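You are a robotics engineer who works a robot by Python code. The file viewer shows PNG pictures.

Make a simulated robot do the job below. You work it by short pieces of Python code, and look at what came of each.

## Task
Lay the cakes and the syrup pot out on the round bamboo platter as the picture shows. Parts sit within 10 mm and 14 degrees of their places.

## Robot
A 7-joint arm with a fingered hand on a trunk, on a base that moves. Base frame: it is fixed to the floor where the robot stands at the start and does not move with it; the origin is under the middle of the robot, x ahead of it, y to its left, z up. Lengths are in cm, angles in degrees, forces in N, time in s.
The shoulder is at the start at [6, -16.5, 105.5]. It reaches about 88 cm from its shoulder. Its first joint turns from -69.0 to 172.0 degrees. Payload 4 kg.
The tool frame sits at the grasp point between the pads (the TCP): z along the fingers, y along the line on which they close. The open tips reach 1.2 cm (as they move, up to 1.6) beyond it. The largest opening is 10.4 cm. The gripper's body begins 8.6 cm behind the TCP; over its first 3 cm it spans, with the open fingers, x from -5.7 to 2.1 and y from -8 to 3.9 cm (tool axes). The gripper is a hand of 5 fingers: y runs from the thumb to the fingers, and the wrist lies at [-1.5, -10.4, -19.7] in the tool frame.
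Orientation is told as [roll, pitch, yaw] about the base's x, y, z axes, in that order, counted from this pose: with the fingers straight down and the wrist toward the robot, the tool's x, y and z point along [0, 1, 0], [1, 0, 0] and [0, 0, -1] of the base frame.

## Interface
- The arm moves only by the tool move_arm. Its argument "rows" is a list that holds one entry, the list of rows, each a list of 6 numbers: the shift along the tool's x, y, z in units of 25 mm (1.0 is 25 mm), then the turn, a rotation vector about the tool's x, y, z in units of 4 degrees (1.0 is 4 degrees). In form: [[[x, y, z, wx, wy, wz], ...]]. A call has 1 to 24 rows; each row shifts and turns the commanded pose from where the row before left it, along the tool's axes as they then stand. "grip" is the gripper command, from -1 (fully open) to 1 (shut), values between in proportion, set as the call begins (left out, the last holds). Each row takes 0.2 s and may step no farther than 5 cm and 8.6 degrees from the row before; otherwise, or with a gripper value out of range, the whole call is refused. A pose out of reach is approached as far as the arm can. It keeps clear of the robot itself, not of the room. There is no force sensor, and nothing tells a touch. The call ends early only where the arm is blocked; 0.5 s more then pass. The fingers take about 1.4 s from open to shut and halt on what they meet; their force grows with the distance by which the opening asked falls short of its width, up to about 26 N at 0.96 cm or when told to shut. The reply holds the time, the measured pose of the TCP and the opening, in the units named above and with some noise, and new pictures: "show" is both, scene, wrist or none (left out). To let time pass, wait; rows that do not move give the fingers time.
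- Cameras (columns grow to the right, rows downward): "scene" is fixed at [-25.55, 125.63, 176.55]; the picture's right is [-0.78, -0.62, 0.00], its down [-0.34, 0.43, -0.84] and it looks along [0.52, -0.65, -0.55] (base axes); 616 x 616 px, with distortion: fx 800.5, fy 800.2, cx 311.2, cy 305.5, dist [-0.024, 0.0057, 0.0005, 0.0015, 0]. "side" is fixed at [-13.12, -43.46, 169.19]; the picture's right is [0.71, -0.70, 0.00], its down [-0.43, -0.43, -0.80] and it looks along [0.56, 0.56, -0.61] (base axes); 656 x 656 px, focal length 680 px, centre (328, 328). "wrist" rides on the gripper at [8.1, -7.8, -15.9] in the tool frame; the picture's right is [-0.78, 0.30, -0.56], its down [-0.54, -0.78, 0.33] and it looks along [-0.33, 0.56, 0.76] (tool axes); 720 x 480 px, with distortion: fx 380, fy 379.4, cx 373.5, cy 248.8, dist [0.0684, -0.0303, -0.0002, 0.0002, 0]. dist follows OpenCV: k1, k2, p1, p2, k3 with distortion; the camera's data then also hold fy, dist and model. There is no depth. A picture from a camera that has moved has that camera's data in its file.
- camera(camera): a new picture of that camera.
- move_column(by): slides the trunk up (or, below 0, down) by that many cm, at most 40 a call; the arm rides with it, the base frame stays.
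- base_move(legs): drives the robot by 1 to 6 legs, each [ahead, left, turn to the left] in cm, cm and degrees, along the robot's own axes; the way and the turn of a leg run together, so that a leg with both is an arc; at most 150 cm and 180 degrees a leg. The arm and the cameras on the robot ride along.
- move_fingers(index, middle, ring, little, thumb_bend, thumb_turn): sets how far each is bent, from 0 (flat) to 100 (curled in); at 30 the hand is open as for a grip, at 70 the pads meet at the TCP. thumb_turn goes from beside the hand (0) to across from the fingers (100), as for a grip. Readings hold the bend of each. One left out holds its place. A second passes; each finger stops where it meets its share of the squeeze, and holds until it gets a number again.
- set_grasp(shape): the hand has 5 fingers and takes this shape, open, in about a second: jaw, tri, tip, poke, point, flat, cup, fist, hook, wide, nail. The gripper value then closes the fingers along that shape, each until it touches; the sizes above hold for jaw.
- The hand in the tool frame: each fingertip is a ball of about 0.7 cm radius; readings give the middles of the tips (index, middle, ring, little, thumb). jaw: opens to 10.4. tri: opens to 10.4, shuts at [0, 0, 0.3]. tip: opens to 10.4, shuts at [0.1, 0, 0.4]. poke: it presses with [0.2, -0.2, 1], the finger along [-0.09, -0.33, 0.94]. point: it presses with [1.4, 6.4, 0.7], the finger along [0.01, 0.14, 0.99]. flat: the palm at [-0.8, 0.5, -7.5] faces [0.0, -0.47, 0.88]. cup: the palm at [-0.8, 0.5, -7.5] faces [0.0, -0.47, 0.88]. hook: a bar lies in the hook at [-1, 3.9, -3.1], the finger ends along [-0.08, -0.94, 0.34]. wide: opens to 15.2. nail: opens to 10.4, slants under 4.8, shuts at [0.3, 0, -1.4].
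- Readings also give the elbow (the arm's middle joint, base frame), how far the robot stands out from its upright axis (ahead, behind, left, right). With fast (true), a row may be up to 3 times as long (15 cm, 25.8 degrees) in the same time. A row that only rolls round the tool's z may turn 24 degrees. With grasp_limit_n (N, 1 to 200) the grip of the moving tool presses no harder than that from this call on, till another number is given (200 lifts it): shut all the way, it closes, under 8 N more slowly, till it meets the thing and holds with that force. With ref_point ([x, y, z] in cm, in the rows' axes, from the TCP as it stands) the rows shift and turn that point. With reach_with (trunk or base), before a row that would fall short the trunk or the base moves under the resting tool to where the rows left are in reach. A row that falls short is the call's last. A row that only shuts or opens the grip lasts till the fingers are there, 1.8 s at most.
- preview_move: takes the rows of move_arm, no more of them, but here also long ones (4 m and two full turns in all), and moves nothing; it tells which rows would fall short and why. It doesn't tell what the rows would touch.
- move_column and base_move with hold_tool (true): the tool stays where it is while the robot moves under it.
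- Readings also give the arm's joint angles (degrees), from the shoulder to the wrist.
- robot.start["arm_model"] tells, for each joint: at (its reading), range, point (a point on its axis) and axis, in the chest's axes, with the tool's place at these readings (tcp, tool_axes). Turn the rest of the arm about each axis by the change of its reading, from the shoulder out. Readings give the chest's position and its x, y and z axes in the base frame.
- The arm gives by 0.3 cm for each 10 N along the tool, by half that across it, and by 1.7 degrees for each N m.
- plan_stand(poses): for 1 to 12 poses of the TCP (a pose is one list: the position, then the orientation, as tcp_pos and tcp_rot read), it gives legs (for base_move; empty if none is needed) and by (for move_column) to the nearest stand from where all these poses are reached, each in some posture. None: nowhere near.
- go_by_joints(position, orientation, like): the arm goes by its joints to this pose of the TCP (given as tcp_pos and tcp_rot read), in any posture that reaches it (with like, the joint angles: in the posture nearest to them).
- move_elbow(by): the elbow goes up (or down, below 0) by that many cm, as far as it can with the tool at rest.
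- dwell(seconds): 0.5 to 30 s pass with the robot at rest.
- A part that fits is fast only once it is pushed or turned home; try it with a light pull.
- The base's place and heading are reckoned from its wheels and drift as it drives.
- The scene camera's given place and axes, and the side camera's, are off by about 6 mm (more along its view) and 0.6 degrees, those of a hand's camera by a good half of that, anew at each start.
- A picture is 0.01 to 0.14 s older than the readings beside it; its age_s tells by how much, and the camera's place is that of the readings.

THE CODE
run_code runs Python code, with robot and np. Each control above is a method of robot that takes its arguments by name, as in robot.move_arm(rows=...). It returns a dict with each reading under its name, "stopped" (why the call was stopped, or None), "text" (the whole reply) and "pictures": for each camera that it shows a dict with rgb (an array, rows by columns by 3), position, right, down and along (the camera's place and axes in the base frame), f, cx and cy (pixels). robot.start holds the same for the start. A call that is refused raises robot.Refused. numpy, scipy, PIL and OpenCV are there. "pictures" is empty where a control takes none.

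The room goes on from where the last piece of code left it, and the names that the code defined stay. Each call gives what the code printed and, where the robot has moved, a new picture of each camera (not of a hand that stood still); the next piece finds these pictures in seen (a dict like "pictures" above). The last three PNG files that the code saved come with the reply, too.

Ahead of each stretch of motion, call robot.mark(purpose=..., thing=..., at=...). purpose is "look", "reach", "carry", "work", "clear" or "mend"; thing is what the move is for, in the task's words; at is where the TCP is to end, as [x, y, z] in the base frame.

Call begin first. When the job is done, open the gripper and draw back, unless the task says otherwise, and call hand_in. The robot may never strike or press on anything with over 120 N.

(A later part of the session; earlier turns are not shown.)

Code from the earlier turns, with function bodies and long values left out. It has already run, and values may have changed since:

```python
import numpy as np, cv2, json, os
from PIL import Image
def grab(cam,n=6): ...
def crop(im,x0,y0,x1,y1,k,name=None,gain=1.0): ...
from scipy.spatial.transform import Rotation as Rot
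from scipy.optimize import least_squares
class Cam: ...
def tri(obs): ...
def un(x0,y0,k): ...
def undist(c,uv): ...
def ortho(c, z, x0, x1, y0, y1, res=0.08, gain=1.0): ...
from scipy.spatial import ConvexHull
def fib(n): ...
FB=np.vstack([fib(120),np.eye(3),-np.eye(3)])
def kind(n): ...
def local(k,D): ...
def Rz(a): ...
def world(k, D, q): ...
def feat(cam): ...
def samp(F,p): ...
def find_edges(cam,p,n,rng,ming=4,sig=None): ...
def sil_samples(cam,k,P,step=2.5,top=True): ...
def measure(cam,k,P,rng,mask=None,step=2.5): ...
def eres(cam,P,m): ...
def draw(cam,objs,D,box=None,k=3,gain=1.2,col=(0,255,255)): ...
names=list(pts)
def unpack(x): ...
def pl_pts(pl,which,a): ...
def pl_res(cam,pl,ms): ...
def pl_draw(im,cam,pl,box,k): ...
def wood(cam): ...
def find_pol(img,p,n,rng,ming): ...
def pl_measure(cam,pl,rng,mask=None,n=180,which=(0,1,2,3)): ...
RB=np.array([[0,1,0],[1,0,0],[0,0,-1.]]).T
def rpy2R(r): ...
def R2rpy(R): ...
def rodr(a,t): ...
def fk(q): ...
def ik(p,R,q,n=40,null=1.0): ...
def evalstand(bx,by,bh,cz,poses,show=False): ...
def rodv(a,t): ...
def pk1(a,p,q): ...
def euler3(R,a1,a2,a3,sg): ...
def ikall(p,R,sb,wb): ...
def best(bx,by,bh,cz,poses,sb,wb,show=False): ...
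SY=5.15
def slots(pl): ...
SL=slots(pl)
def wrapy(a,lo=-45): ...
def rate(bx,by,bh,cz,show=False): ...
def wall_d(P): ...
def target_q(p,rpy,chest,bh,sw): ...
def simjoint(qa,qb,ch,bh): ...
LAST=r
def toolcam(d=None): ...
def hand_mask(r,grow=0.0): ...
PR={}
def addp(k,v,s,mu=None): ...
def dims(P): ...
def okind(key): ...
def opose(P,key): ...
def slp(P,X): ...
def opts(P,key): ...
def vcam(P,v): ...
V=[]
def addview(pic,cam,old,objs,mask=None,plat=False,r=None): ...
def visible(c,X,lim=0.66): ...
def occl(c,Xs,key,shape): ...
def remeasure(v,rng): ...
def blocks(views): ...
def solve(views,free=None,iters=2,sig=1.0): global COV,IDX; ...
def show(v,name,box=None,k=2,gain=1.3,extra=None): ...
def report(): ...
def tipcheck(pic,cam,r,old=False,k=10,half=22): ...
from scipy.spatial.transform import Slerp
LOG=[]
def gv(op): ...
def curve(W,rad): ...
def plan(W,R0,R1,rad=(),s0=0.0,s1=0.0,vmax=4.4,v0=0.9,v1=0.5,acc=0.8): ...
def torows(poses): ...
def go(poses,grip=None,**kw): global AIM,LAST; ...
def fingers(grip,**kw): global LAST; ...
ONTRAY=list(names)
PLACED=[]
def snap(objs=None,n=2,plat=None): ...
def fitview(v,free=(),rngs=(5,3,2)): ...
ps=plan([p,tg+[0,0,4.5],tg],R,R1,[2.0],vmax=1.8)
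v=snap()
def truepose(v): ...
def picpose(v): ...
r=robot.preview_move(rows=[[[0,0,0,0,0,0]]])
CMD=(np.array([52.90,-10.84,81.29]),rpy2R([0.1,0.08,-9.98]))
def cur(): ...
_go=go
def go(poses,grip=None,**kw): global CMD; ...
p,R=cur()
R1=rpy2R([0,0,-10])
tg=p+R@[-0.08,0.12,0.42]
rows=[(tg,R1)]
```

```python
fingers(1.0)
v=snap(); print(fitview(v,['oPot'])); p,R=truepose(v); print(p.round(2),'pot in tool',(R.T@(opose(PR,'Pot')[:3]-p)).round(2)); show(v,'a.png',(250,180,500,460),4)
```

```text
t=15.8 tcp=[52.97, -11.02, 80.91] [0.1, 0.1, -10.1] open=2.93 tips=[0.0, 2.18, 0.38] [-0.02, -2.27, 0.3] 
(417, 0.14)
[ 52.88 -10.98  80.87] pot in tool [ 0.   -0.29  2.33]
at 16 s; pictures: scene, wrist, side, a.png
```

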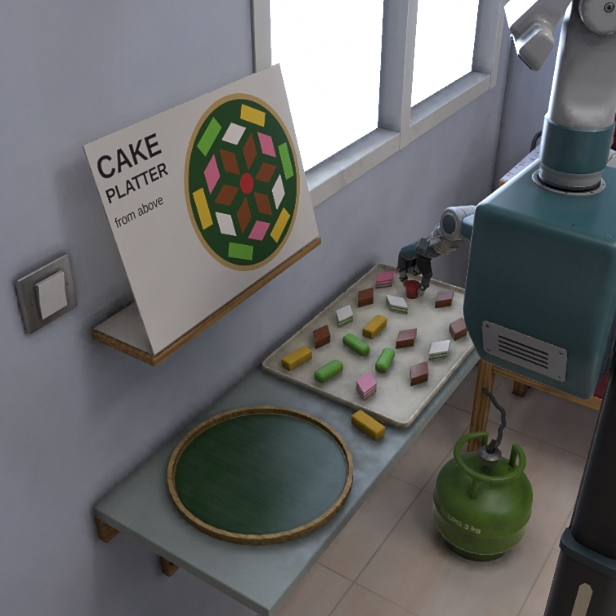

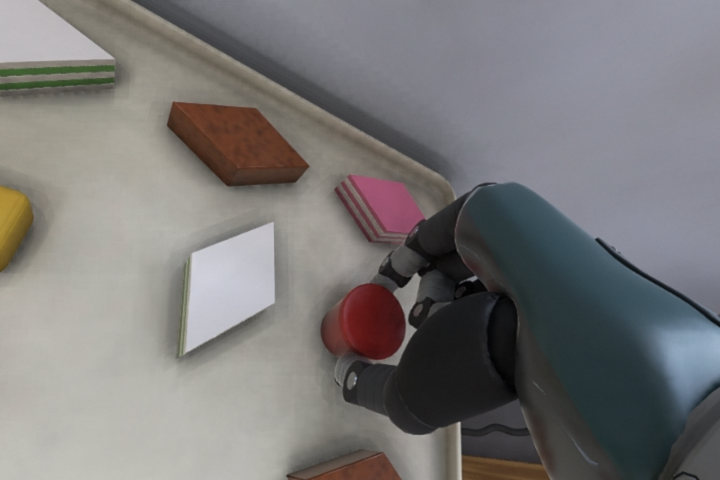

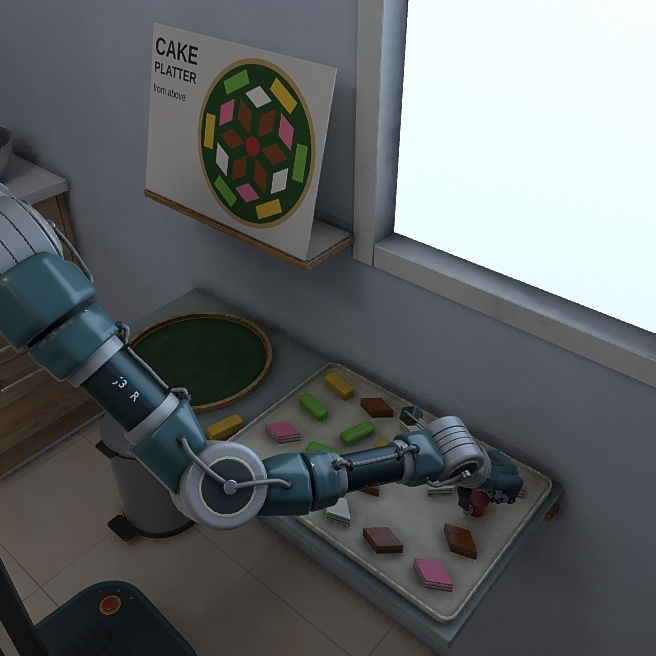

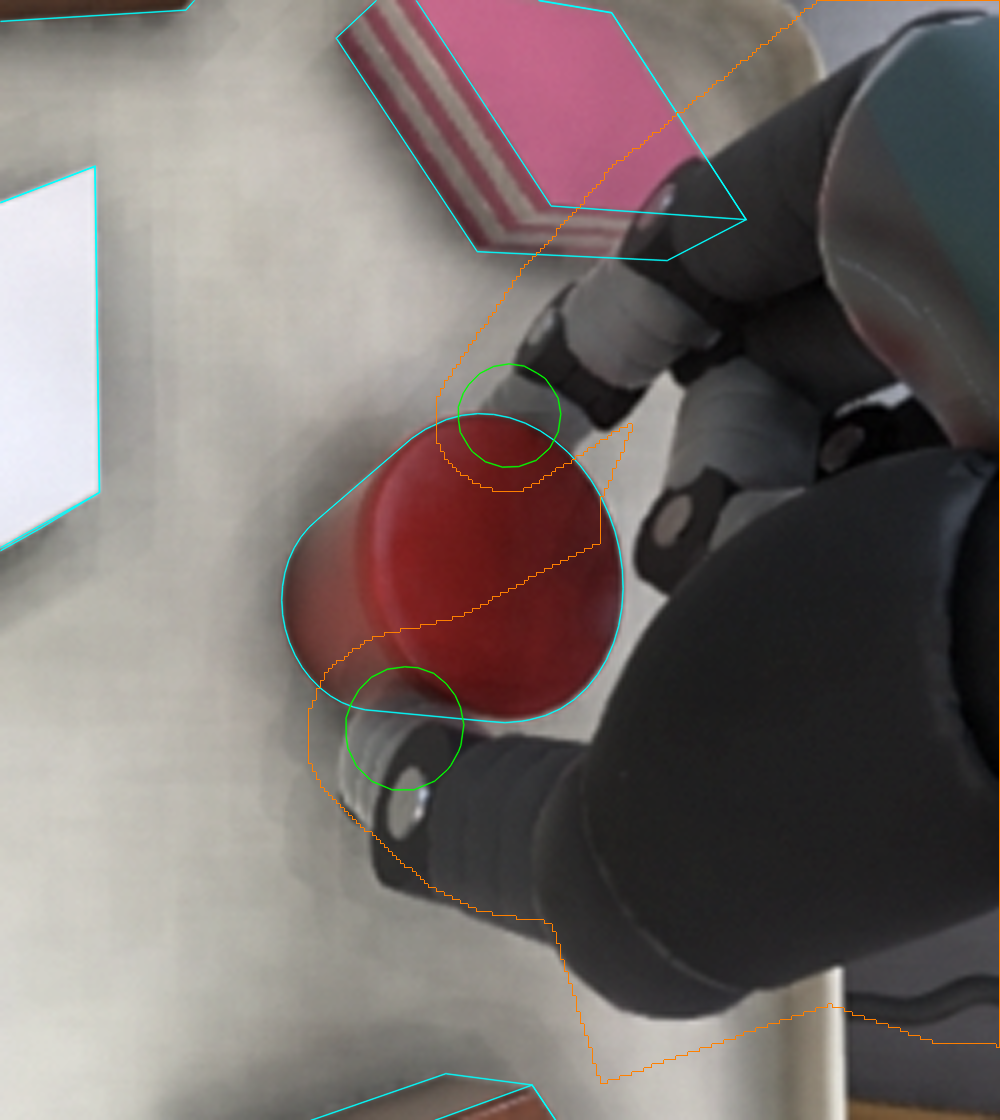

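```python
V[-1]['objs'].remove('Pot'); V[-1]['M']=[m for m in V[-1]['M'] if m[0]!='Pot']; ONTRAY.remove('Pot'); solve(V,iters=1)
# held part: pose in the tool frame (x,y,z of its bottom centre, yaw about up, two tilts)
UP=RB.T  # part axes for a level hand at yaw 0, in tool axes
def held_pts(k,h): return local(k,dims(PR))@(Rot.from_rotvec(np.radians([h[4],h[5],0])).as_matrix()@UP@Rz(h[3])).T+h[:3]
def fit_held(v,k,h0,sg=(.3,.3,.12,5,2,2),rngs=(7,5,3,2)):
    c=toolcam(PR['wrist']); c.rgb=v['pic']['rgb']; h=np.array(h0,float); mk=hand_mask(v['r'],-0.15)
    for rng in rngs:
        m=measure(c,k,held_pts(k,h),rng,mk,step=2.5)
        def f(x):
            e=eres(c,held_pts(k,x),m); f.e=e; return np.r_[e/np.sqrt(1+(e/max(0.8,rng/3))**2)/1.2,(x-h0)/np.array(sg)]
        h=least_squares(f,h).x; f(h)
    return h,len(f.e),round(float(np.median(abs(f.e))),2)
def snap_held(k,h0,**kw):
    v=snap(); h,n,e=fit_held(v,k,h0,**kw); uv=toolcam(PR['wrist']).proj(held_pts(k,h)); m=v['mask'].astype(np.uint8); hh=np.int32(uv[ConvexHull(uv).vertices]); cv2.fillConvexPoly(m,hh,1); cv2.polylines(m,[hh],True,1,12); v['mask']=m>0
    v['held']=(k,h); print('held',h.round(2),n,e); return v,h
def show2(v,name,box=(0,0,720,480),k=2):
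    im=show(v,None,box,k)
    if 'held' in v:
        kk,h=v['held']; uv=(toolcam(PR['wrist']).proj(held_pts(kk,h))-box[:2]+.5)*k-.5
        cv2.polylines(im,[np.int32(uv[ConvexHull(uv).vertices]*16)],True,(255,255,255),1,cv2.LINE_AA,4)
        if kk in 'BWP': cv2.polylines(im,[np.int32(uv[:4]*16)],True,(255,255,255),1,cv2.LINE_AA,4)
    if name: Image.fromarray(im).save(name)
    return im
HELD,n_,e_=fit_held(V[-1],'Pot',np.array([0,-.29,2.33,0,0,0])); print(HELD.round(2),n_,e_)
p,R=cur(); R1=rpy2R([0,0,20]); tg=np.r_[PR['pl'][:2],PR['pl'][6]]-R1@HELD[:3]
ps=plan([p,p+[0,0,4.6],tg+[0,0,4.6],tg+[0,0,2.2]],R,R1,[(2.2,5),(7,2.0)],s0=2.5,s1=2.0,v1=0.8,vmax=4.7,acc=1.0)
print(len(ps),robot.preview_move(rows=[torows(ps)])['text'])
robot.mark(purpose='carry',thing='syrup pot',at=[float(x) for x in tg.round(1)])
go(ps)
v,HELD=snap_held('Pot',HELD); print(fitview(v,rngs=(7,5,3,2)),PR['v'+v['id']].round(2)); show2(v,'a.png');
```

```text
[-0.   -0.31  2.35  0.19  0.02 -0.55] 42 0.1
20 every row is in reach
fingertips at the last pose, as now bent (base frame): [[45.5, 53.3, 82.8], [43.5, 51.6, 88.4], [43.6, 50.0, 89.2], [43.9, 48.9, 89.8], [41.3, 51.8, 82.9]]
t=20.9 n=20 tcp=[43.47, 52.52, 83.23] [0.0, -0.1, 20.3] err=[-0.04 -0.07  0.08] [ 0.  -0.1  0.3] open=2.92 q=[12.9, 7.6, -50.3, 98.0, -5.7, -69.1, 35.0] elb=[14.58, 22.28, 99.08] 
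held [ 0.05 -0.33  2.35  0.21  0.29 -0.94] 43 0.1
(123, 0.51) [-0.02 -0.09 -0.11 -0.07  0.03 -0.03]
at 21 s; pictures: scene, wrist, side, a.png
```

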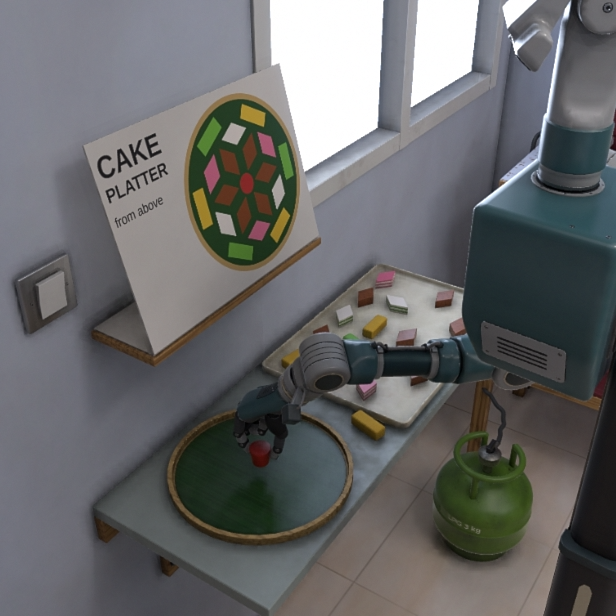

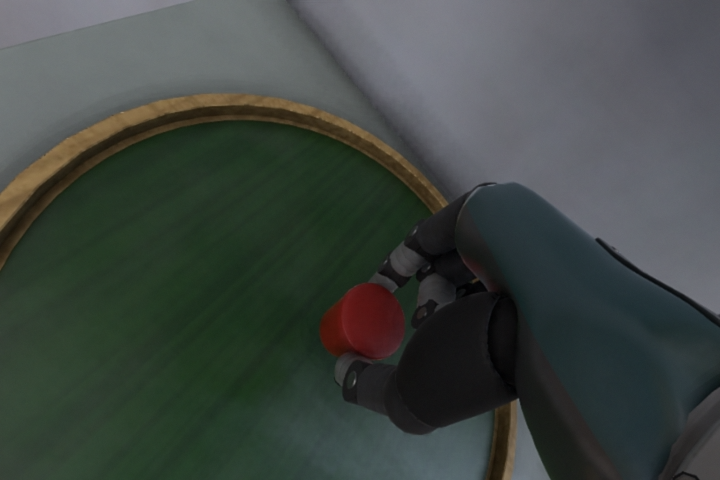

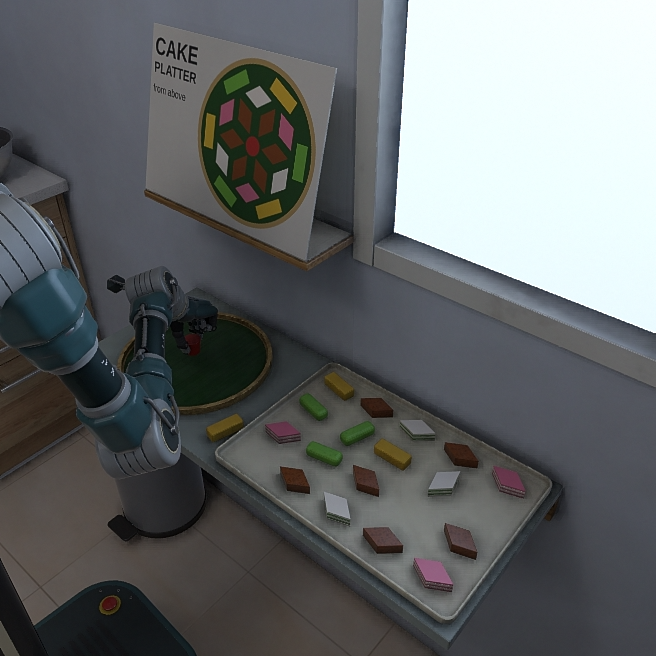

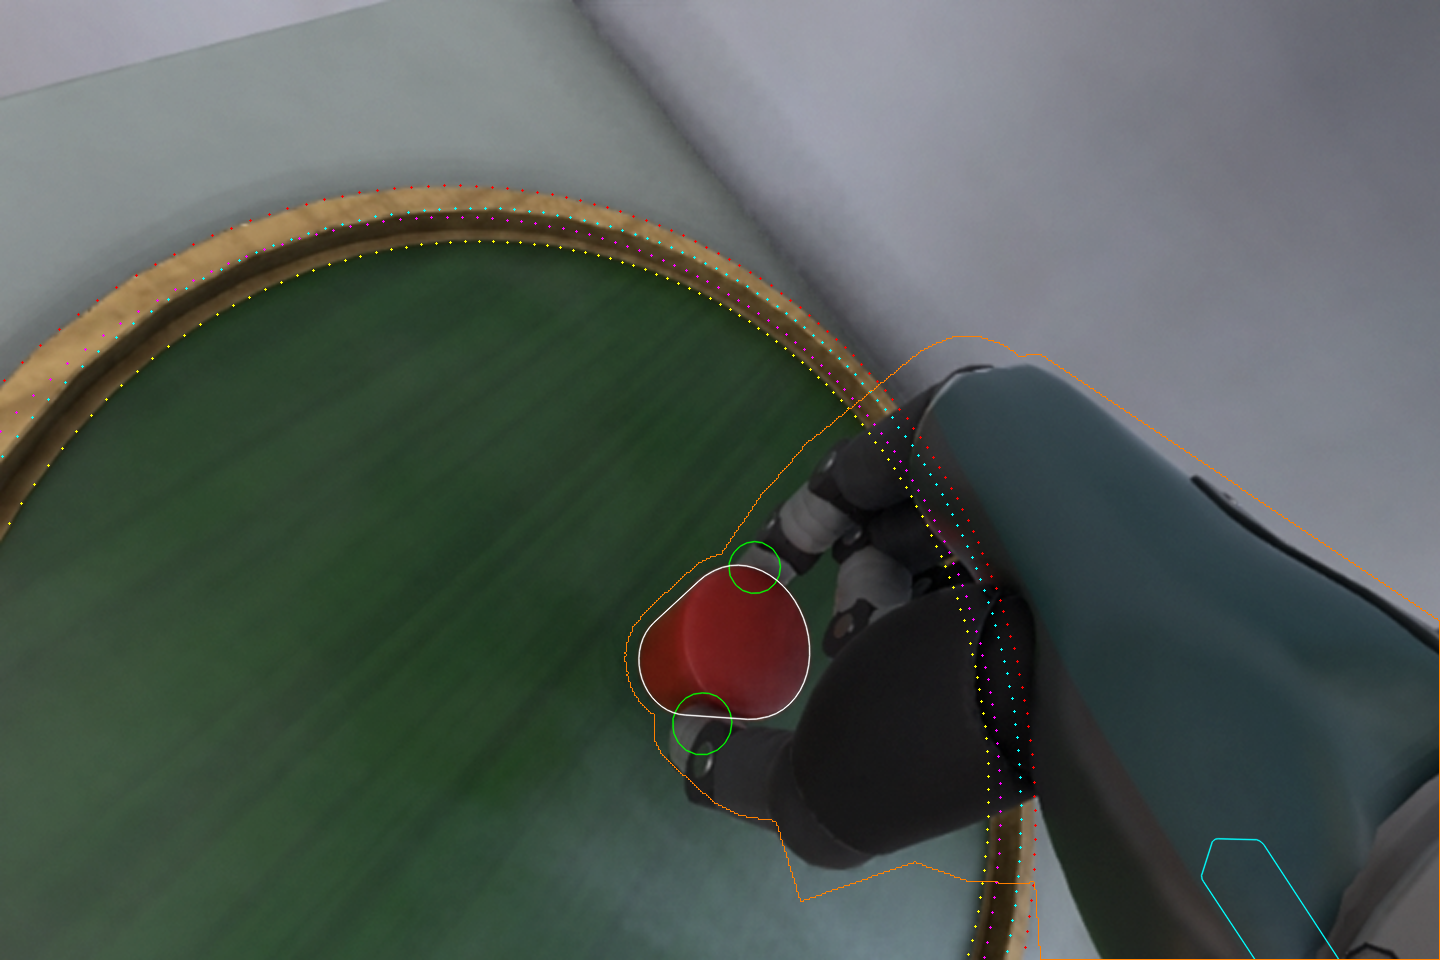

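```python
for i in range(2):
    remeasure(V[-1],3); print(solve(V))
report()
for w in V[3:]:
    a,b=truepose(w),picpose(w); print(w['r']['tcp_pos'],'pic',b[0].round(2),'fit',a[0].round(2),R2rpy(a[1]).round(2))
print(CMD[0].round(2))
HELD,n_,e_=fit_held(V[-1],'Pot',HELD); print(HELD.round(2))
crop(V[-1]['pic']['rgb'],0,80,300,280,4,'a.png',1.5);
```

```text
(4008, 0.13)
(4008, 0.13)
scene [-0.05 -0.14  0.11 -0.22 -0.01  0.02] +- 
side [-0.01 -0.07  0.09 -0.02  0.42  0.02] +- 
wrist [-0.04 -0.04  0.1   0.14 -0.15  0.11] +- [0.16 0.15 0.21 0.09 0.1  0.1 ]
drift [ 0.09 -0.93 -0.55] +- [0.11 0.1  0.1 ]
z [78.55 78.07] +- [0.21 0.22]
pl [43.35 52.42 15.71 14.93 14.55 79.66 78.63 78.14] +- 
slope [ 0.    -0.001] +- 
dia [6.85 3.97 1.87 1.98] +- 
Y [6.48 2.53 2.17 0.33] +- 
G [6.53 2.56 2.18 0.76] +- 
pot [1.84 1.38 3.11] +- 
v2 [ 0.02 -0.01 -0.04 -0.02 -0.01 -0.02] +- 
v3 [ 0.    0.01  0.03  0.01 -0.04  0.01] +- 
v4 [-0.05  0.03  0.04  0.06  0.02 -0.05] +- 
v5 [ 0.06 -0.05 -0.   -0.04 -0.01  0.08] +- 
v6 [-0.04  0.04  0.    0.03  0.04  0.  ] +- 
v7 [-0.   -0.02 -0.03 -0.03 -0.   -0.01] +- 
[47.22, 20.95, 133.43] pic [ 47.28  21.01 133.51] fit [ 47.29  20.98 133.5 ] [0.06 0.09 1.47]
[50.47, -8.65, 89.99] pic [50.46 -8.59 90.08] fit [50.43 -8.58 90.  ] [ -0.01  -0.13 -10.09]
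[52.88, -10.69, 81.38] pic [ 52.75 -10.84  81.25] fit [ 52.81 -10.88  81.31] [  0.14   0.09 -10.03]
[52.97, -11.02, 80.91] pic [ 52.96 -11.03  80.94] fit [ 52.91 -11.01  80.89] [  0.11   0.13 -10.06]
[43.47, 52.52, 83.23] pic [43.38 52.52 83.25] fit [43.38 52.55 83.28] [ 0.18 -0.11 20.3 ]
[43.51 52.59 83.15]
[ 0.04 -0.23  2.32  0.25  0.61 -0.81]
at 21 s; pictures: a.png
```

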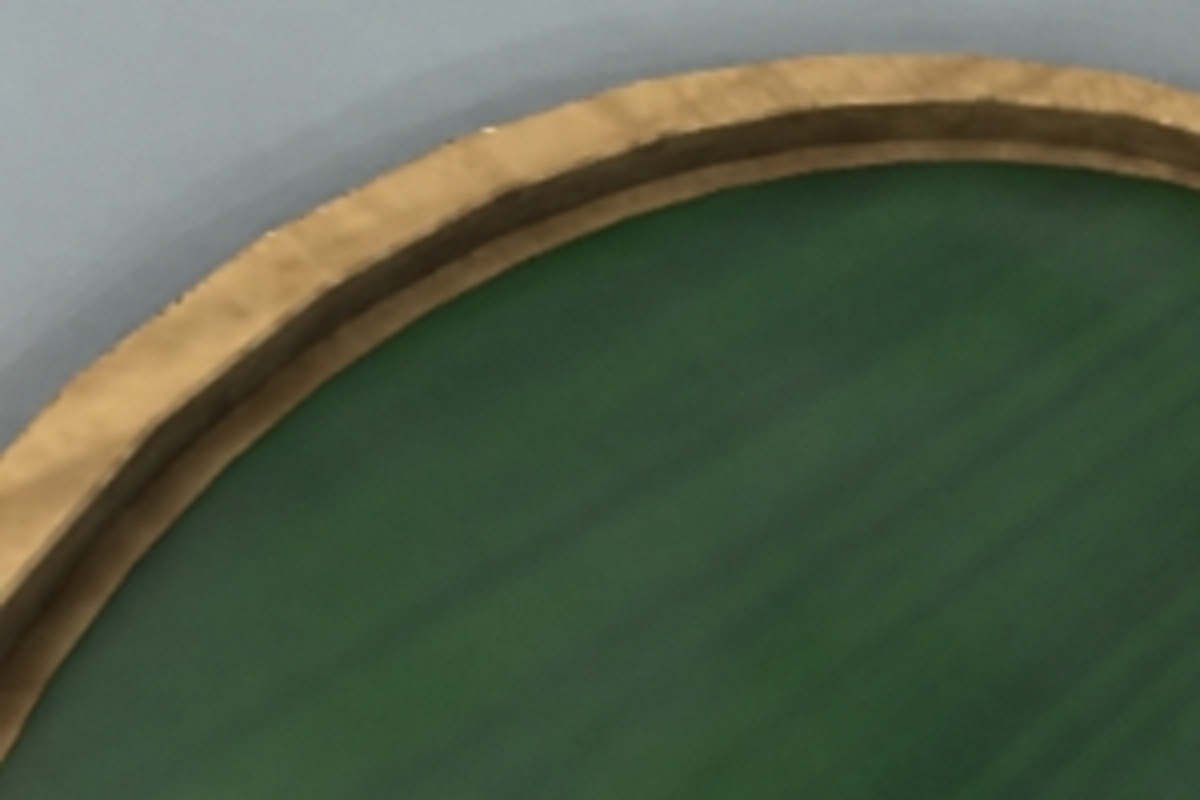

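```python
def onsurf(xy,z): return slp(PR,np.array([[xy[0],xy[1],z]]))[0]
p,R=cur(); tp,tR=truepose(V[-1])
tg=onsurf(PR['pl'][:2],PR['pl'][6])-tR@HELD[:3]+[0,0,-0.05]; d=tg-tp; print(d.round(2))
ps=plan([p,p+d],R,R,v0=0.8,v1=0.35,acc=0.4)
go(ps)
v,h=snap_held('Pot',HELD); print(fitview(v)); tp,tR=truepose(v); print('pot bottom',(tp+tR@h[:3]).round(2),'want',onsurf(PR['pl'][:2],PR['pl'][6]).round(2))
robot.mark(purpose='clear',thing='syrup pot',at=[float(x) for x in (tg+[0,0,3]).round(1)])
fingers(gv(4.6))
addp('oPot*',[*PR['pl'][:2],0],[1,1,20]); PLACED.append('Pot*')
v=snap(); print(fitview(v,['oPot*']),PR['oPot*'].round(2)); show2(v,'a.png',(250,180,500,460),3);
```

```text
[ 0.2 -0.1 -2.4]
t=22.2 n=4 tcp=[43.69, 52.43, 80.89] [0.0, -0.1, 20.3] err=[-0.02 -0.06  0.14] [ 0.  -0.1  0.3] open=2.95 q=[12.4, 7.5, -50.3, 94.1, -6.4, -64.9, 35.6] elb=[14.2, 22.61, 99.06] 
held [ 0.04 -0.23  2.28  0.31  1.   -0.37] 42 0.12
(114, 0.21)
pot bottom [43.36 52.4  78.65] want [43.35 52.42 78.61]
t=23.7 tcp=[43.73, 52.36, 80.83] [0.0, -0.1, 20.3] open=4.38 tips=[0.0, 3.0, 0.47] [-0.02, -3.1, 0.35] 
(145, 0.22) [43.38 52.42  0.18]
at 24 s; pictures: scene, wrist, side, a.png
```

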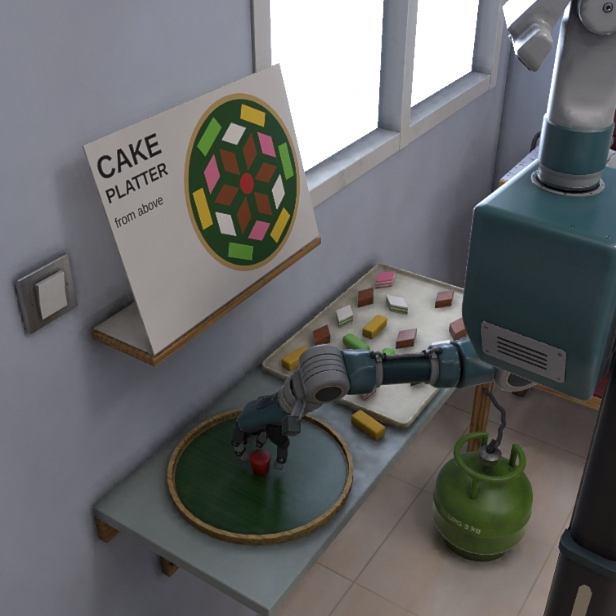

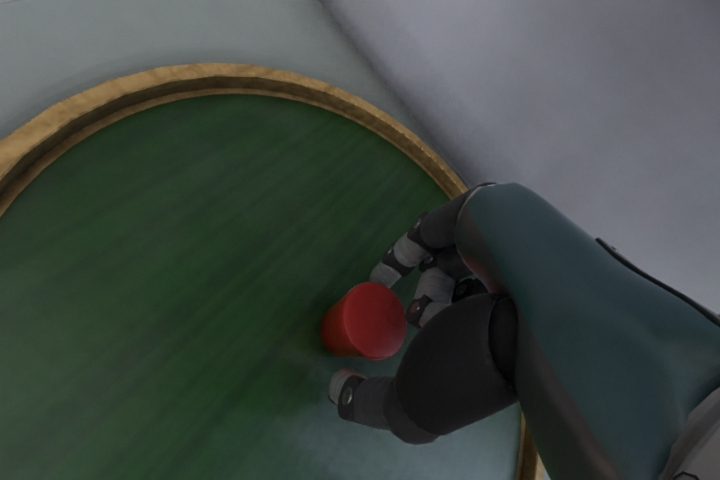

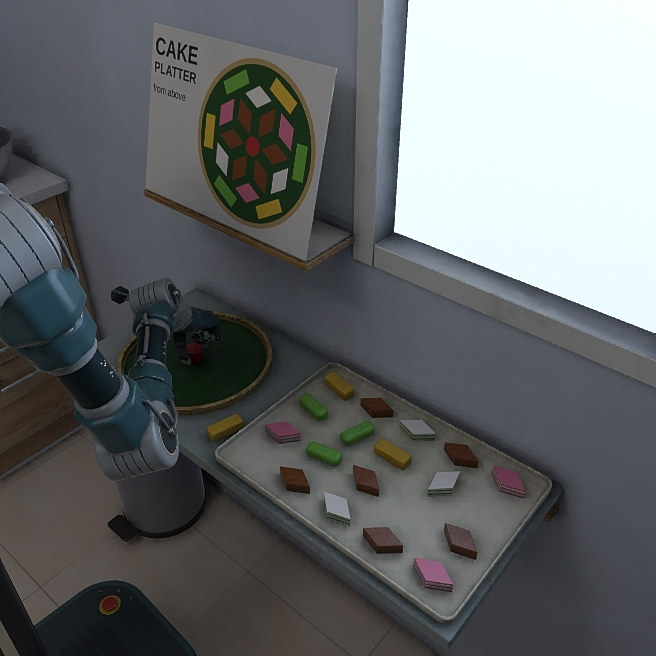

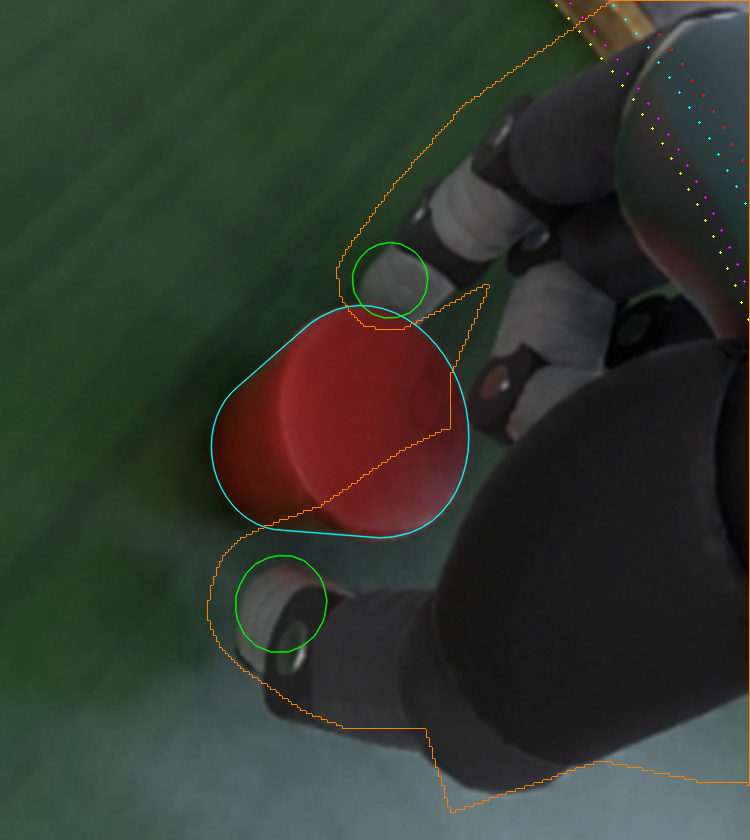

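```python
def o2n(X):
    d=PR['drift']; o=np.array([45,25,0.]); return (np.array(X,float)-o)@Rz(d[2]).T+o+[d[0],d[1],0]
def frame():
    global SY,SL,W0,UU,VV
    SY=5.15+PR['drift'][2]; SL=slots(PR['pl']); W0=o2n([67.78,-16.9,0]); UU=Rz(SY)[:,0]; VV=Rz(SY)[:,1]
frame()
def uvz(X): return np.c_[(X-W0)@UU,(X-W0)@VV,X[:,2]]   # u<0 in front of the wall
LED=uvz(o2n([[50.88,27.0,108.7],[46.85,69.7,108.7]])); TR=uvz(o2n([[61.5,31.8,0],[29.73,28.87,0],[34.0,-18.38,0],[65.75,-15.78,0]])); print(LED.round(1),TR.round(1))
TB=np.array([TR[1:3,0].mean()-0.5,TR[[0,3],0].mean()+0.5,TR[2:,1].mean()-0.5,TR[:2,1].mean()+0.5]) # tray rim mid-line
def boxd(Q,lo,hi):
    d=np.maximum(np.array(lo)-Q,Q-np.array(hi)); return np.linalg.norm(np.maximum(d,0),axis=1)+np.minimum(d.max(1),0)
def hand_sph(op):
    a=op/2+0.78; yi=a-0.13; yt=-a-0.15
    S=[(0,yi,0.38,0.62),(0,yi+0.35,0.3,0.4),(0.1,yi+0.55,-1.1,0.8),(0.3,max(3.3,yi*0.6+2.0),-3.2,0.95),(0.8,3.0,-7.5,1.3),
       (0,yt,0.3,0.66),(0,yt-0.65,0.55,0.38),(0,yt-0.45,-1.5,1.0),(0,min(-3.6,yt-0.9),-4,1.3),
       (-1,3.1,-3.0,1.0),(-1,0.9,-2.9,0.9),(-2.8,3.0,-3.6,1.0),(-2.7,0.8,-3.8,0.9),(-4.6,2.6,-4.8,1.0),(-4.6,2.6,-8,1.2),(-1.2,2.8,-8.3,1.3),
       (-1.5,-10.4,-19.7,5.2),(-1.5,-6.9,-15.2,3.8),(8.6,-8.6,-17,2.6)]
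    return np.array(S)
def partd(key,X):
    q=opose(PR,key); k=okind(key); Dd=dims(PR); L=(X-q[:3])@Rz(q[3])
    if k in'YG': hs=np.array([Dd['L'+k],Dd['W'+k],Dd['H'+k]])/2; r=Dd['r'+k]; return boxd(L-[0,0,hs[2]],-(hs-r),hs-r)-r
    if k=='Pot': dh=np.linalg.norm(L[:,:2],axis=1)-np.interp(L[:,2],[0,3],[Dd['pb'],Dd['pt']]); dz=L[:,2]-Dd['ph']
    else:
        A=np.abs(L[:,:2]); a=np.array([Dd['dL']/2,0]); b=np.array([0,Dd['dS']/2]); t=np.clip((A-a)@(b-a)/((b-a)@(b-a)),0,1)
        dh=np.linalg.norm(A-(a+t[:,None]*(b-a)),axis=1)*np.sign(A[:,0]/a[0]+A[:,1]/b[1]-1); dz=L[:,2]-Dd['hB' if k=='B' else 'hL']
    return np.hypot(np.maximum(dh,0),np.maximum(dz,0))+np.minimum(np.maximum(dh,dz),0)
def clearance(poses,op,held=None,skip=(),start=None):
    S=hand_sph(op); lab=['idx']*5+['thumb']*4+['curl']*7+['wrist','wrist','cam']
    if held is not None:
        H=held_pts(*held)
        if held[0] in 'BWP': H=np.vstack([H[4:]*(1-t)+np.roll(H[4:],1,0)*t for t in(0,.25,.5,.75)])
        else: H=np.vstack([H[::3],(H[::3]+H[::3].mean(0))/2])
        S=np.vstack([S,np.c_[H,np.zeros(len(H))]]); lab=lab+['held']*len(H)
    seq=[start or cur()]+list(poses); X=[]
    for (p0,R0),(p1,R1) in zip(seq[:-1],seq[1:]):
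        for t in np.linspace(0,1,7)[1:]: X.append((S[:,:3]@R0.T+p0)*(1-t)+(S[:,:3]@R1.T+p1)*t)
    X=np.vstack(X); rr=np.tile(S[:,3],len(X)//len(S)); Q=uvz(X); out={}
    ds={'wall':-Q[:,0],'ledge':boxd(Q,[LED[:,0].min(),LED[0,1],108.7],[1,LED[1,1],140])}
    pl_=PR['pl']; rho=np.linalg.norm(X[:,:2]-pl_[:2],axis=1); ds['rim']=boxd(np.c_[rho,X[:,2]],[pl_[3],70],[pl_[2],pl_[5]])
    e=boxd(Q[:,:2],TB[[0,2]],TB[[1,3]]); ds['trayrim']=boxd(np.c_[e,X[:,2]],[-0.25,70],[0.25,79.75])
    for k in ONTRAY+PLACED:
        if k not in skip: ds[k]=partd(k,X)
    for k,d in ds.items():
        d=d-rr; i=np.argmin(d)
        if d[i]<(3 if k in('wall','ledge') else 0.9): out[k]=(round(float(d[i]),2),lab[i%len(S)],i//len(S)//6)
    return out
ERRS=[(np.array([52.9,-11]),np.array([-.09,-.04,.02])),(np.array([43.5,52.5]),np.array([-.1,-.05,.13]))]
def ff(xy):
    w=np.array([np.exp(-np.linalg.norm(xy[:2]-a)/10) for a,e in ERRS])*0.85**np.arange(len(ERRS))[::-1]; return (np.array([e for a,e in ERRS])*w[:,None]).sum(0)/w.sum()
def note_err(v):
    tp,tR=truepose(v); ERRS.append((tp[:2],tp-CMD[0])); return tp,tR
PINCH=np.array([0.02,-0.2,0.36])
def width(k,g): Dd=dims(PR); return 3.43 if k in'BWP' else Dd['W'+k] if g==90 else Dd['L'+k]
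def grasp_pose(n,g,pitch,tip_h,lo=-45):
    q=opose(PR,n); R=rpy2R([0,pitch,wrapy(q[3]+g,lo)]); return onsurf(q[:2],q[2]+tip_h)-R@PINCH,R
def transfer(tg,R1,zc,end=0.0,via=None,up=2.0,dn=2.0,start=None,**kw):
    p,R=start or cur(); za,zb=(zc,zc) if np.ndim(zc)==0 else zc
    a=np.r_[p[:2],za]; b=np.r_[tg[:2],zb]; e=tg+[0,0,end]; W=[p,a]+([np.array(via,float)] if via is not None else [])+[b,e]
    rad=[(max(za-p[2]-up,0.3),5)]+([(10,10)] if via is not None else [])+[(6,max(zb-tg[2]-max(dn,end+0.1),0.3))]
    o=dict(s0=up+0.3,s1=max(dn-end,0)+0.6,vmax=4.7,acc=1.0,v1=0.8 if end else 0.45); o.update(kw)
    return plan(W,R,R1,rad,**o)
def do_reach(n,g,pitch,tip_h,zc,margin=1.3,dry=False,lo=-45,**kw):
    global JOB
    k=kind(n); tg,R1=grasp_pose(n,g,pitch,tip_h,lo); op=width(k,g)+margin; ps=transfer(tg-ff(tg),R1,zc,**kw)
    cl=clearance(ps,op,skip=[PLACED[-1]]); pv=robot.preview_move(rows=[torows(ps)])['text'].split('\n')[0]
    print(n,'reach',len(ps),tg.round(1),R2rpy(R1).round(0),cl,pv); JOB=dict(n=n,k=k,g=g,pitch=pitch,tip_h=tip_h,op=op,lo=lo)
    if dry: return ps
    assert pv.startswith('every') and min([c[0] for c in cl.values()]+[1])>0.1
    robot.mark(purpose='reach',thing=THING[k],at=[float(x) for x in tg.round(1)])
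    go(ps,gv(op)); v=snap(); print('fit',fitview(v)); tp,tR=note_err(v); fitview(v,['o'+n],rngs=(2,)); tp,tR=truepose(v)
    q=opose(PR,n); JOB['off']=tR.T@(onsurf(q[:2],q[2]+tip_h)-tp)-PINCH; print('part off pinch (tool)',JOB['off'].round(2),'err',ERRS[-1][1].round(2)); return v
THING={'B':'brown diamond cake','W':'white diamond cake','P':'pink diamond cake','Y':'yellow bar cake','G':'green roll cake'}
ps=do_reach('Y1',90,-5,1.25,(84.6,83.0),dry=True,via=[48,36,84.0],up=2.3,dn=1.9); print(np.array([q[0] for q in ps]).round(1))
```

```text
[[-12.9  45.2 108.7]
 [-13.1  88.1 108.7]] [[ -1.9  49.1   0. ]
 [-33.8  49.    0. ]
 [-33.8   1.6   0. ]
 [ -1.9   1.3   0. ]]
Y1 reach 14 [57.8 24.8 80.2] [ 0. -5. -7.] {'wall': (1.94, 'idx', np.int64(11)), 'Y1': (0.63, 'thumb', np.int64(12))} every row is in reach
[[43.7 52.5 81.6]
 [43.7 52.5 83. ]
 [44.1 50.9 84.3]
 [44.9 47.9 84.4]
 [45.9 44.  84.3]
 [47.3 39.8 84.1]
 [49.1 35.8 83.9]
 [51.5 32.2 83.6]
 [53.9 29.4 83.4]
 [55.9 27.1 83.1]
 [57.4 25.4 82.6]
 [57.9 24.9 81.4]
 [57.9 24.9 80.5]
 [57.9 24.9 80.1]]
at 24 s; pictures: scene, wrist, side
```

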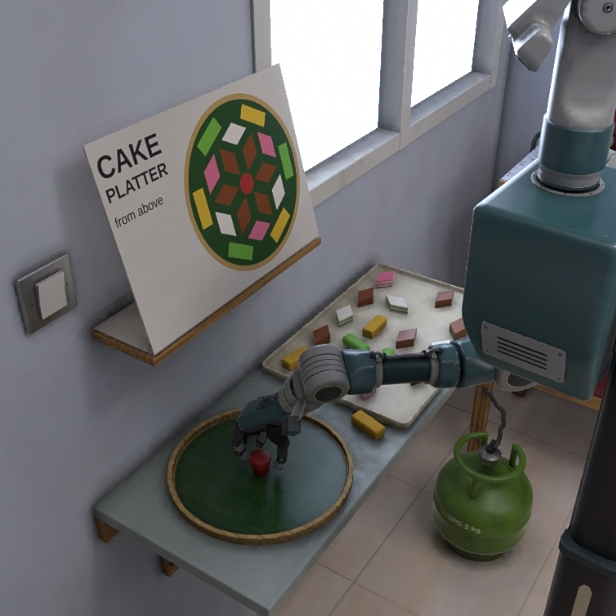

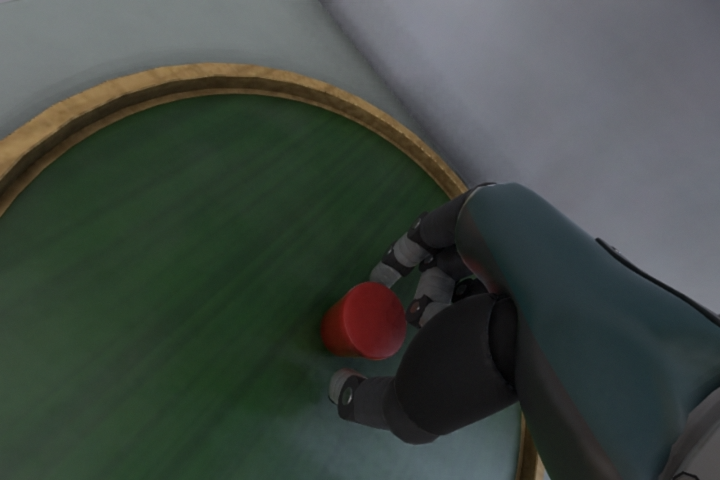

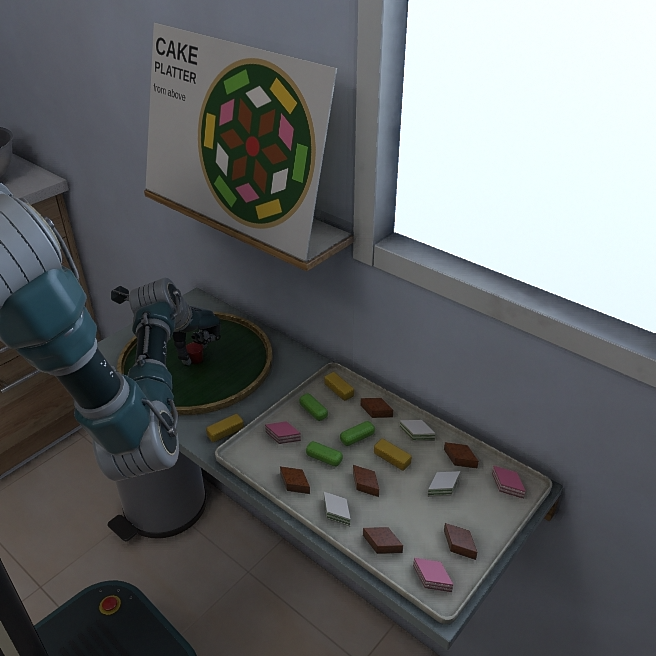

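```python
def lagged(poses,start=None,tau=0.16):
    seq=[start or cur()]+list(poses)+[poses[-1]]*3; p,R=seq[0]; p=p.copy(); out=[]
    for (p0,R0),(p1,R1) in zip(seq[:-1],seq[1:]):
        w=Rot.from_matrix(R0.T@R1).as_rotvec()
        for i,t in enumerate(np.linspace(0,1,11)[1:]):
            a=1-np.exp(-0.02/tau); p=p+a*(p0*(1-t)+p1*t-p); R=R@Rot.from_rotvec(a*Rot.from_matrix(R.T@R0@Rot.from_rotvec(w*t).as_matrix()).as_rotvec()).as_matrix()
            if i in(4,9): out.append((p,R))
    return out
def clear2(ps,op,**kw):
    a=clearance(ps,op,**kw); b=clearance(lagged(ps,kw.get('start')),op,**kw)
    for k,x in b.items():
        if k not in a or x[0]<a[k][0]: a[k]=(x[0],x[1],x[2]/2)
    return {k:(x[0],x[1],float(x[2])) for k,x in a.items()}
GRIP=4.6
def do_reach(n,g,pitch,tip_h,zc,margin=1.5,dry=False,lo=-45,keep=False,**kw):
    global JOB,GRIP
    k=kind(n); tg,R1=grasp_pose(n,g,pitch,tip_h,lo); op=width(k,g)+margin
    if keep or abs(op-GRIP)<0.45: op=GRIP
    ps=transfer(tg-ff(tg),R1,zc,**kw)
    cl=clear2(ps,op-0.15); pv=robot.preview_move(rows=[torows(ps)])['text'].split('\n')[0]
    print(n,'reach',len(ps),tg.round(1),R2rpy(R1).round(0),'op',round(op,2),cl,pv); JOB=dict(n=n,k=k,g=g,pitch=pitch,tip_h=tip_h,op=op,lo=lo)
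    if dry: return ps
    assert pv.startswith('every') and min([c[0] for c in cl.values()]+[1])>0.05
    robot.mark(purpose='reach',thing=THING[k],at=[float(x) for x in tg.round(1)])
    go(ps,None if op==GRIP else gv(op)); GRIP=op; v=snap(); print('fit',fitview(v)); tp,tR=note_err(v); fitview(v,['o'+n],rngs=(2,)); tp,tR=truepose(v)
    q=opose(PR,n); JOB['off']=tR.T@(onsurf(q[:2],q[2]+tip_h)-tp)-PINCH; print('part off pinch (tool)',JOB['off'].round(2),'err',ERRS[-1][1].round(2)); return v
v=do_reach('Y1',90,-5,1.25,(85.0,83.8),keep=True,via=[48,36,84.6],up=2.6,dn=2.3); show2(v,'a.png');
```

```text
Y1 reach 14 [57.8 24.8 80.2] [ 0. -5. -7.] op 4.6 {'wall': (1.75, 'idx', 12.0), 'Pot*': (0.33, 'thumb', 1.0)} every row is in reach
t=27.1 n=14 tcp=[57.87, 25.01, 80.3] [0.1, -5.0, -7.1] err=[0.   0.13 0.22] [ 0.1 -0.   0.4] open=4.41 q=[15.3, 23.2, -28.2, 84.4, 1.3, -53.5, 41.0] elb=[15.92, 12.79, 102.02] 
fit (59, 0.14)
part off pinch (tool) [-0.14 -0.08  0.06] err [-0.01  0.09  0.18]
at 27 s; pictures: scene, wrist, side, a.png
```

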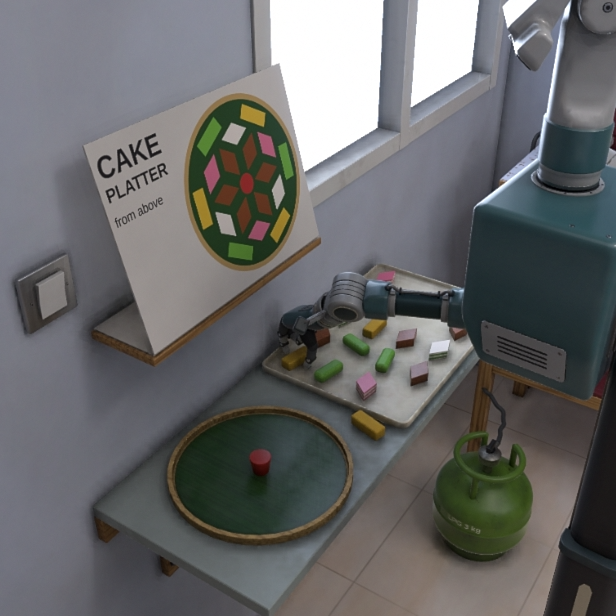

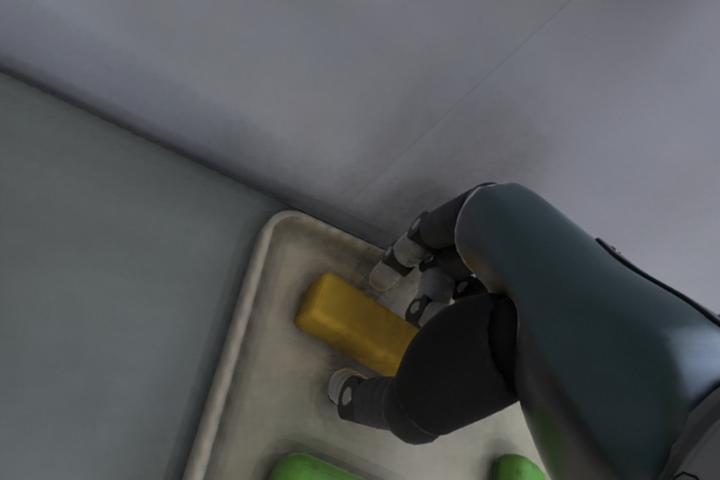

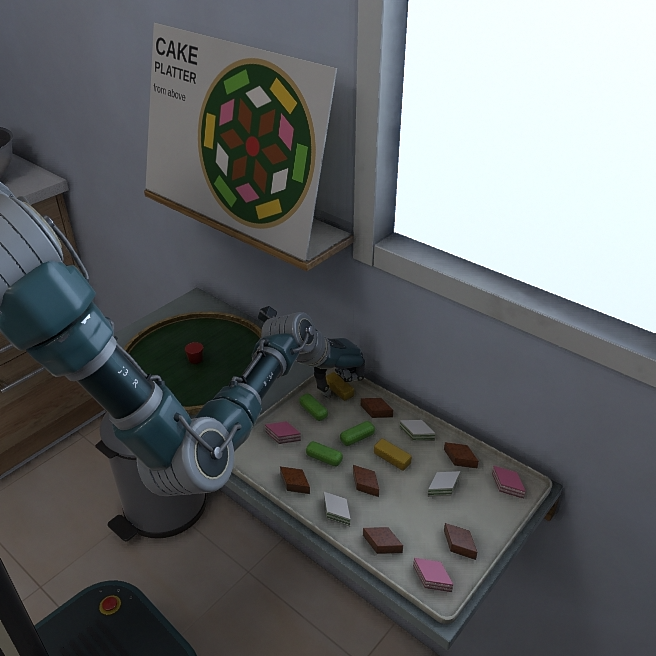

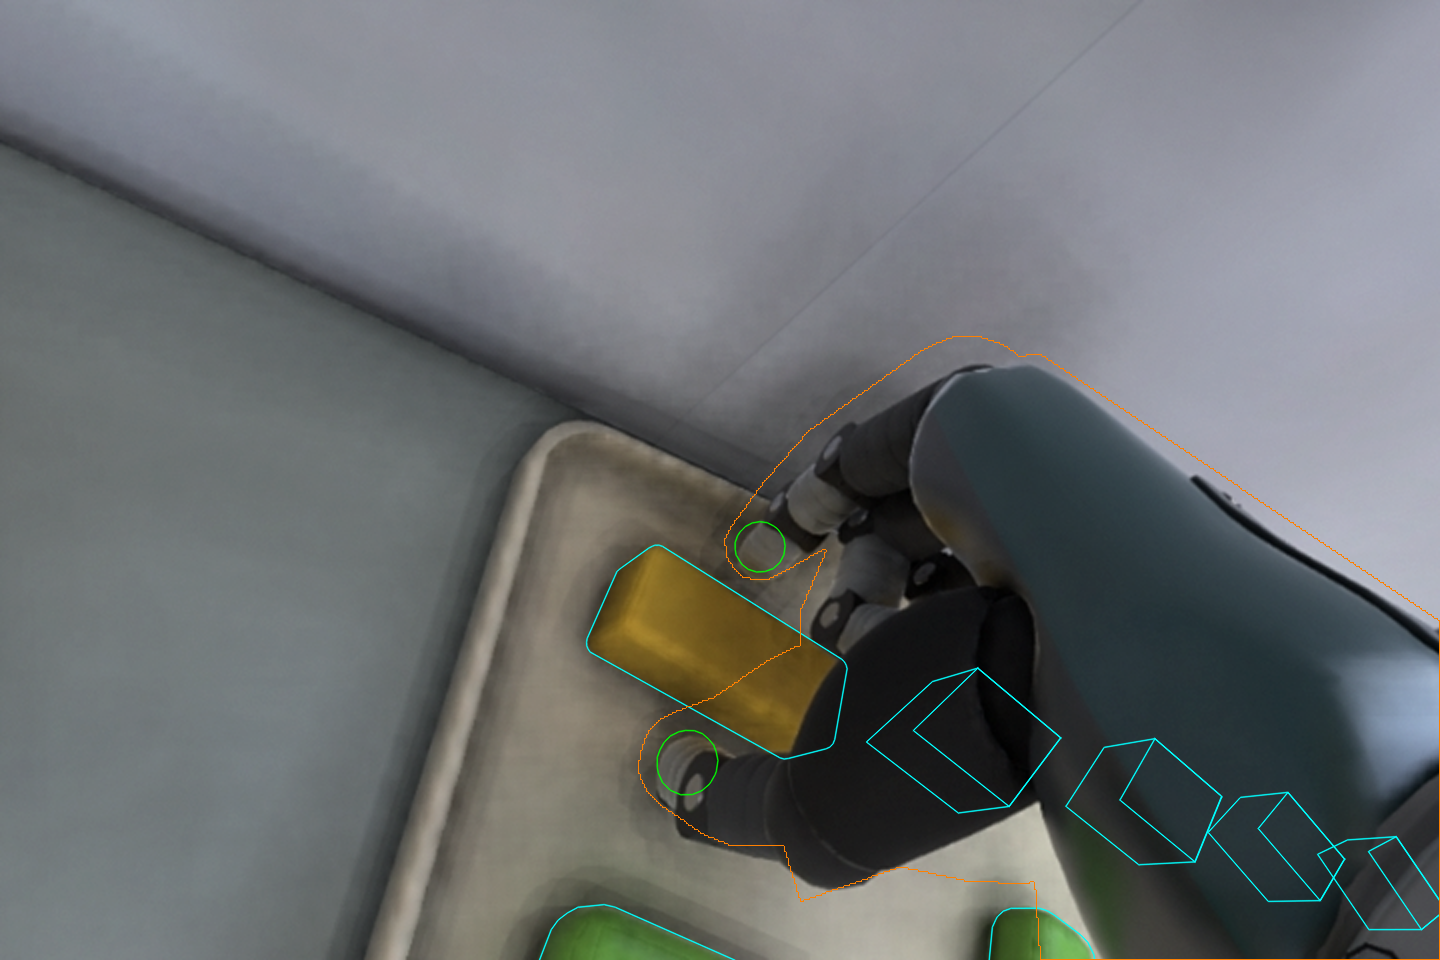

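```python
BODY=np.int32([(452,245),(457,205),(474,180),(520,177),(720,310),(720,480),(545,480),(519,405),(445,437),(415,450),(385,425),(392,375),(408,342),(418,326),(404,318),(408,298),(420,280),(416,262),(425,245)])
def hand_mask(r,grow=0.0):
    m=np.zeros((480,720),np.uint8); cv2.fillPoly(m,[BODY],1); cv2.polylines(m,[BODY],True,1,5); tc=toolcam(PR['wrist']); ft=np.array(r['fingertips'])
    def caps(L):
        for (a,ra),(b,rb) in zip(L[:-1],L[1:]):
            uv=tc.proj(np.vstack([a+FB*(ra+grow),b+FB*(rb+grow)])); cv2.fillConvexPoly(m,np.int32(uv[ConvexHull(uv).vertices]),1)
    yi,yt=ft[0,1]-0.1,ft[4,1]-0.15
    caps([(np.array([0,yi,.35]),0.9),(np.array([0.1,yi*0.85+0.8,-1.2]),1.1),(np.array([0.3,yi*0.55+1.8,-3.2]),1.25),(np.array([0.8,3.0,-7.5]),1.3)])
    caps([(np.array([0,yt,.3]),0.95),(np.array([0,yt*0.85-0.85,-1.3]),1.15),(np.array([0,yt*0.45-2.7,-4.0]),1.3)])
    return m>0
def do_close(force=4):
    global HELD,GRIP
    n,k=JOB['n'],JOB['k']; tp,tR=truepose(V[-1]); q=opose(PR,n)
    Ro=tR.T@Rz(q[3]); yaw=np.degrees(np.arctan2(*((UP.T@Ro)[[1,0],0]))); tl=np.degrees(Rot.from_matrix(Ro@(UP@Rz(yaw)).T).as_rotvec())
    h0=np.r_[tR.T@(onsurf(q[:2],q[2])-tp),yaw,tl[:2]]; h0[1]=PINCH[1]+JOB['tip_h']*np.sin(np.radians(JOB['pitch']))*0+(h0[1]-JOB['off'][1]-PINCH[1])
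    fingers(1.0,grasp_limit_n=force); GRIP=None
    ONTRAY.remove(n); print('exp ',h0.round(2)); v,HELD=snap_held(k,h0,sg=(.15,.25,.05,4,1.5,1.5)); JOB['h0']=HELD.copy(); JOB['w']=LAST['opening']; return v
v=do_close(); show2(v,'a.png',(250,180,500,460),3);
```

```text
t=28.8 tcp=[57.85, 25.0, 80.33] [0.1, -5.0, -7.2] open=1.69 tips=[-0.04, 1.57, 0.44] [-0.04, -1.99, 0.33] 
exp  [-0.13 -0.31  1.67 90.01  5.19 -0.19]
held [-0.14 -0.49  1.69 90.58  4.13 -0.17] 70 0.16
at 29 s; pictures: scene, wrist, side, a.png
```

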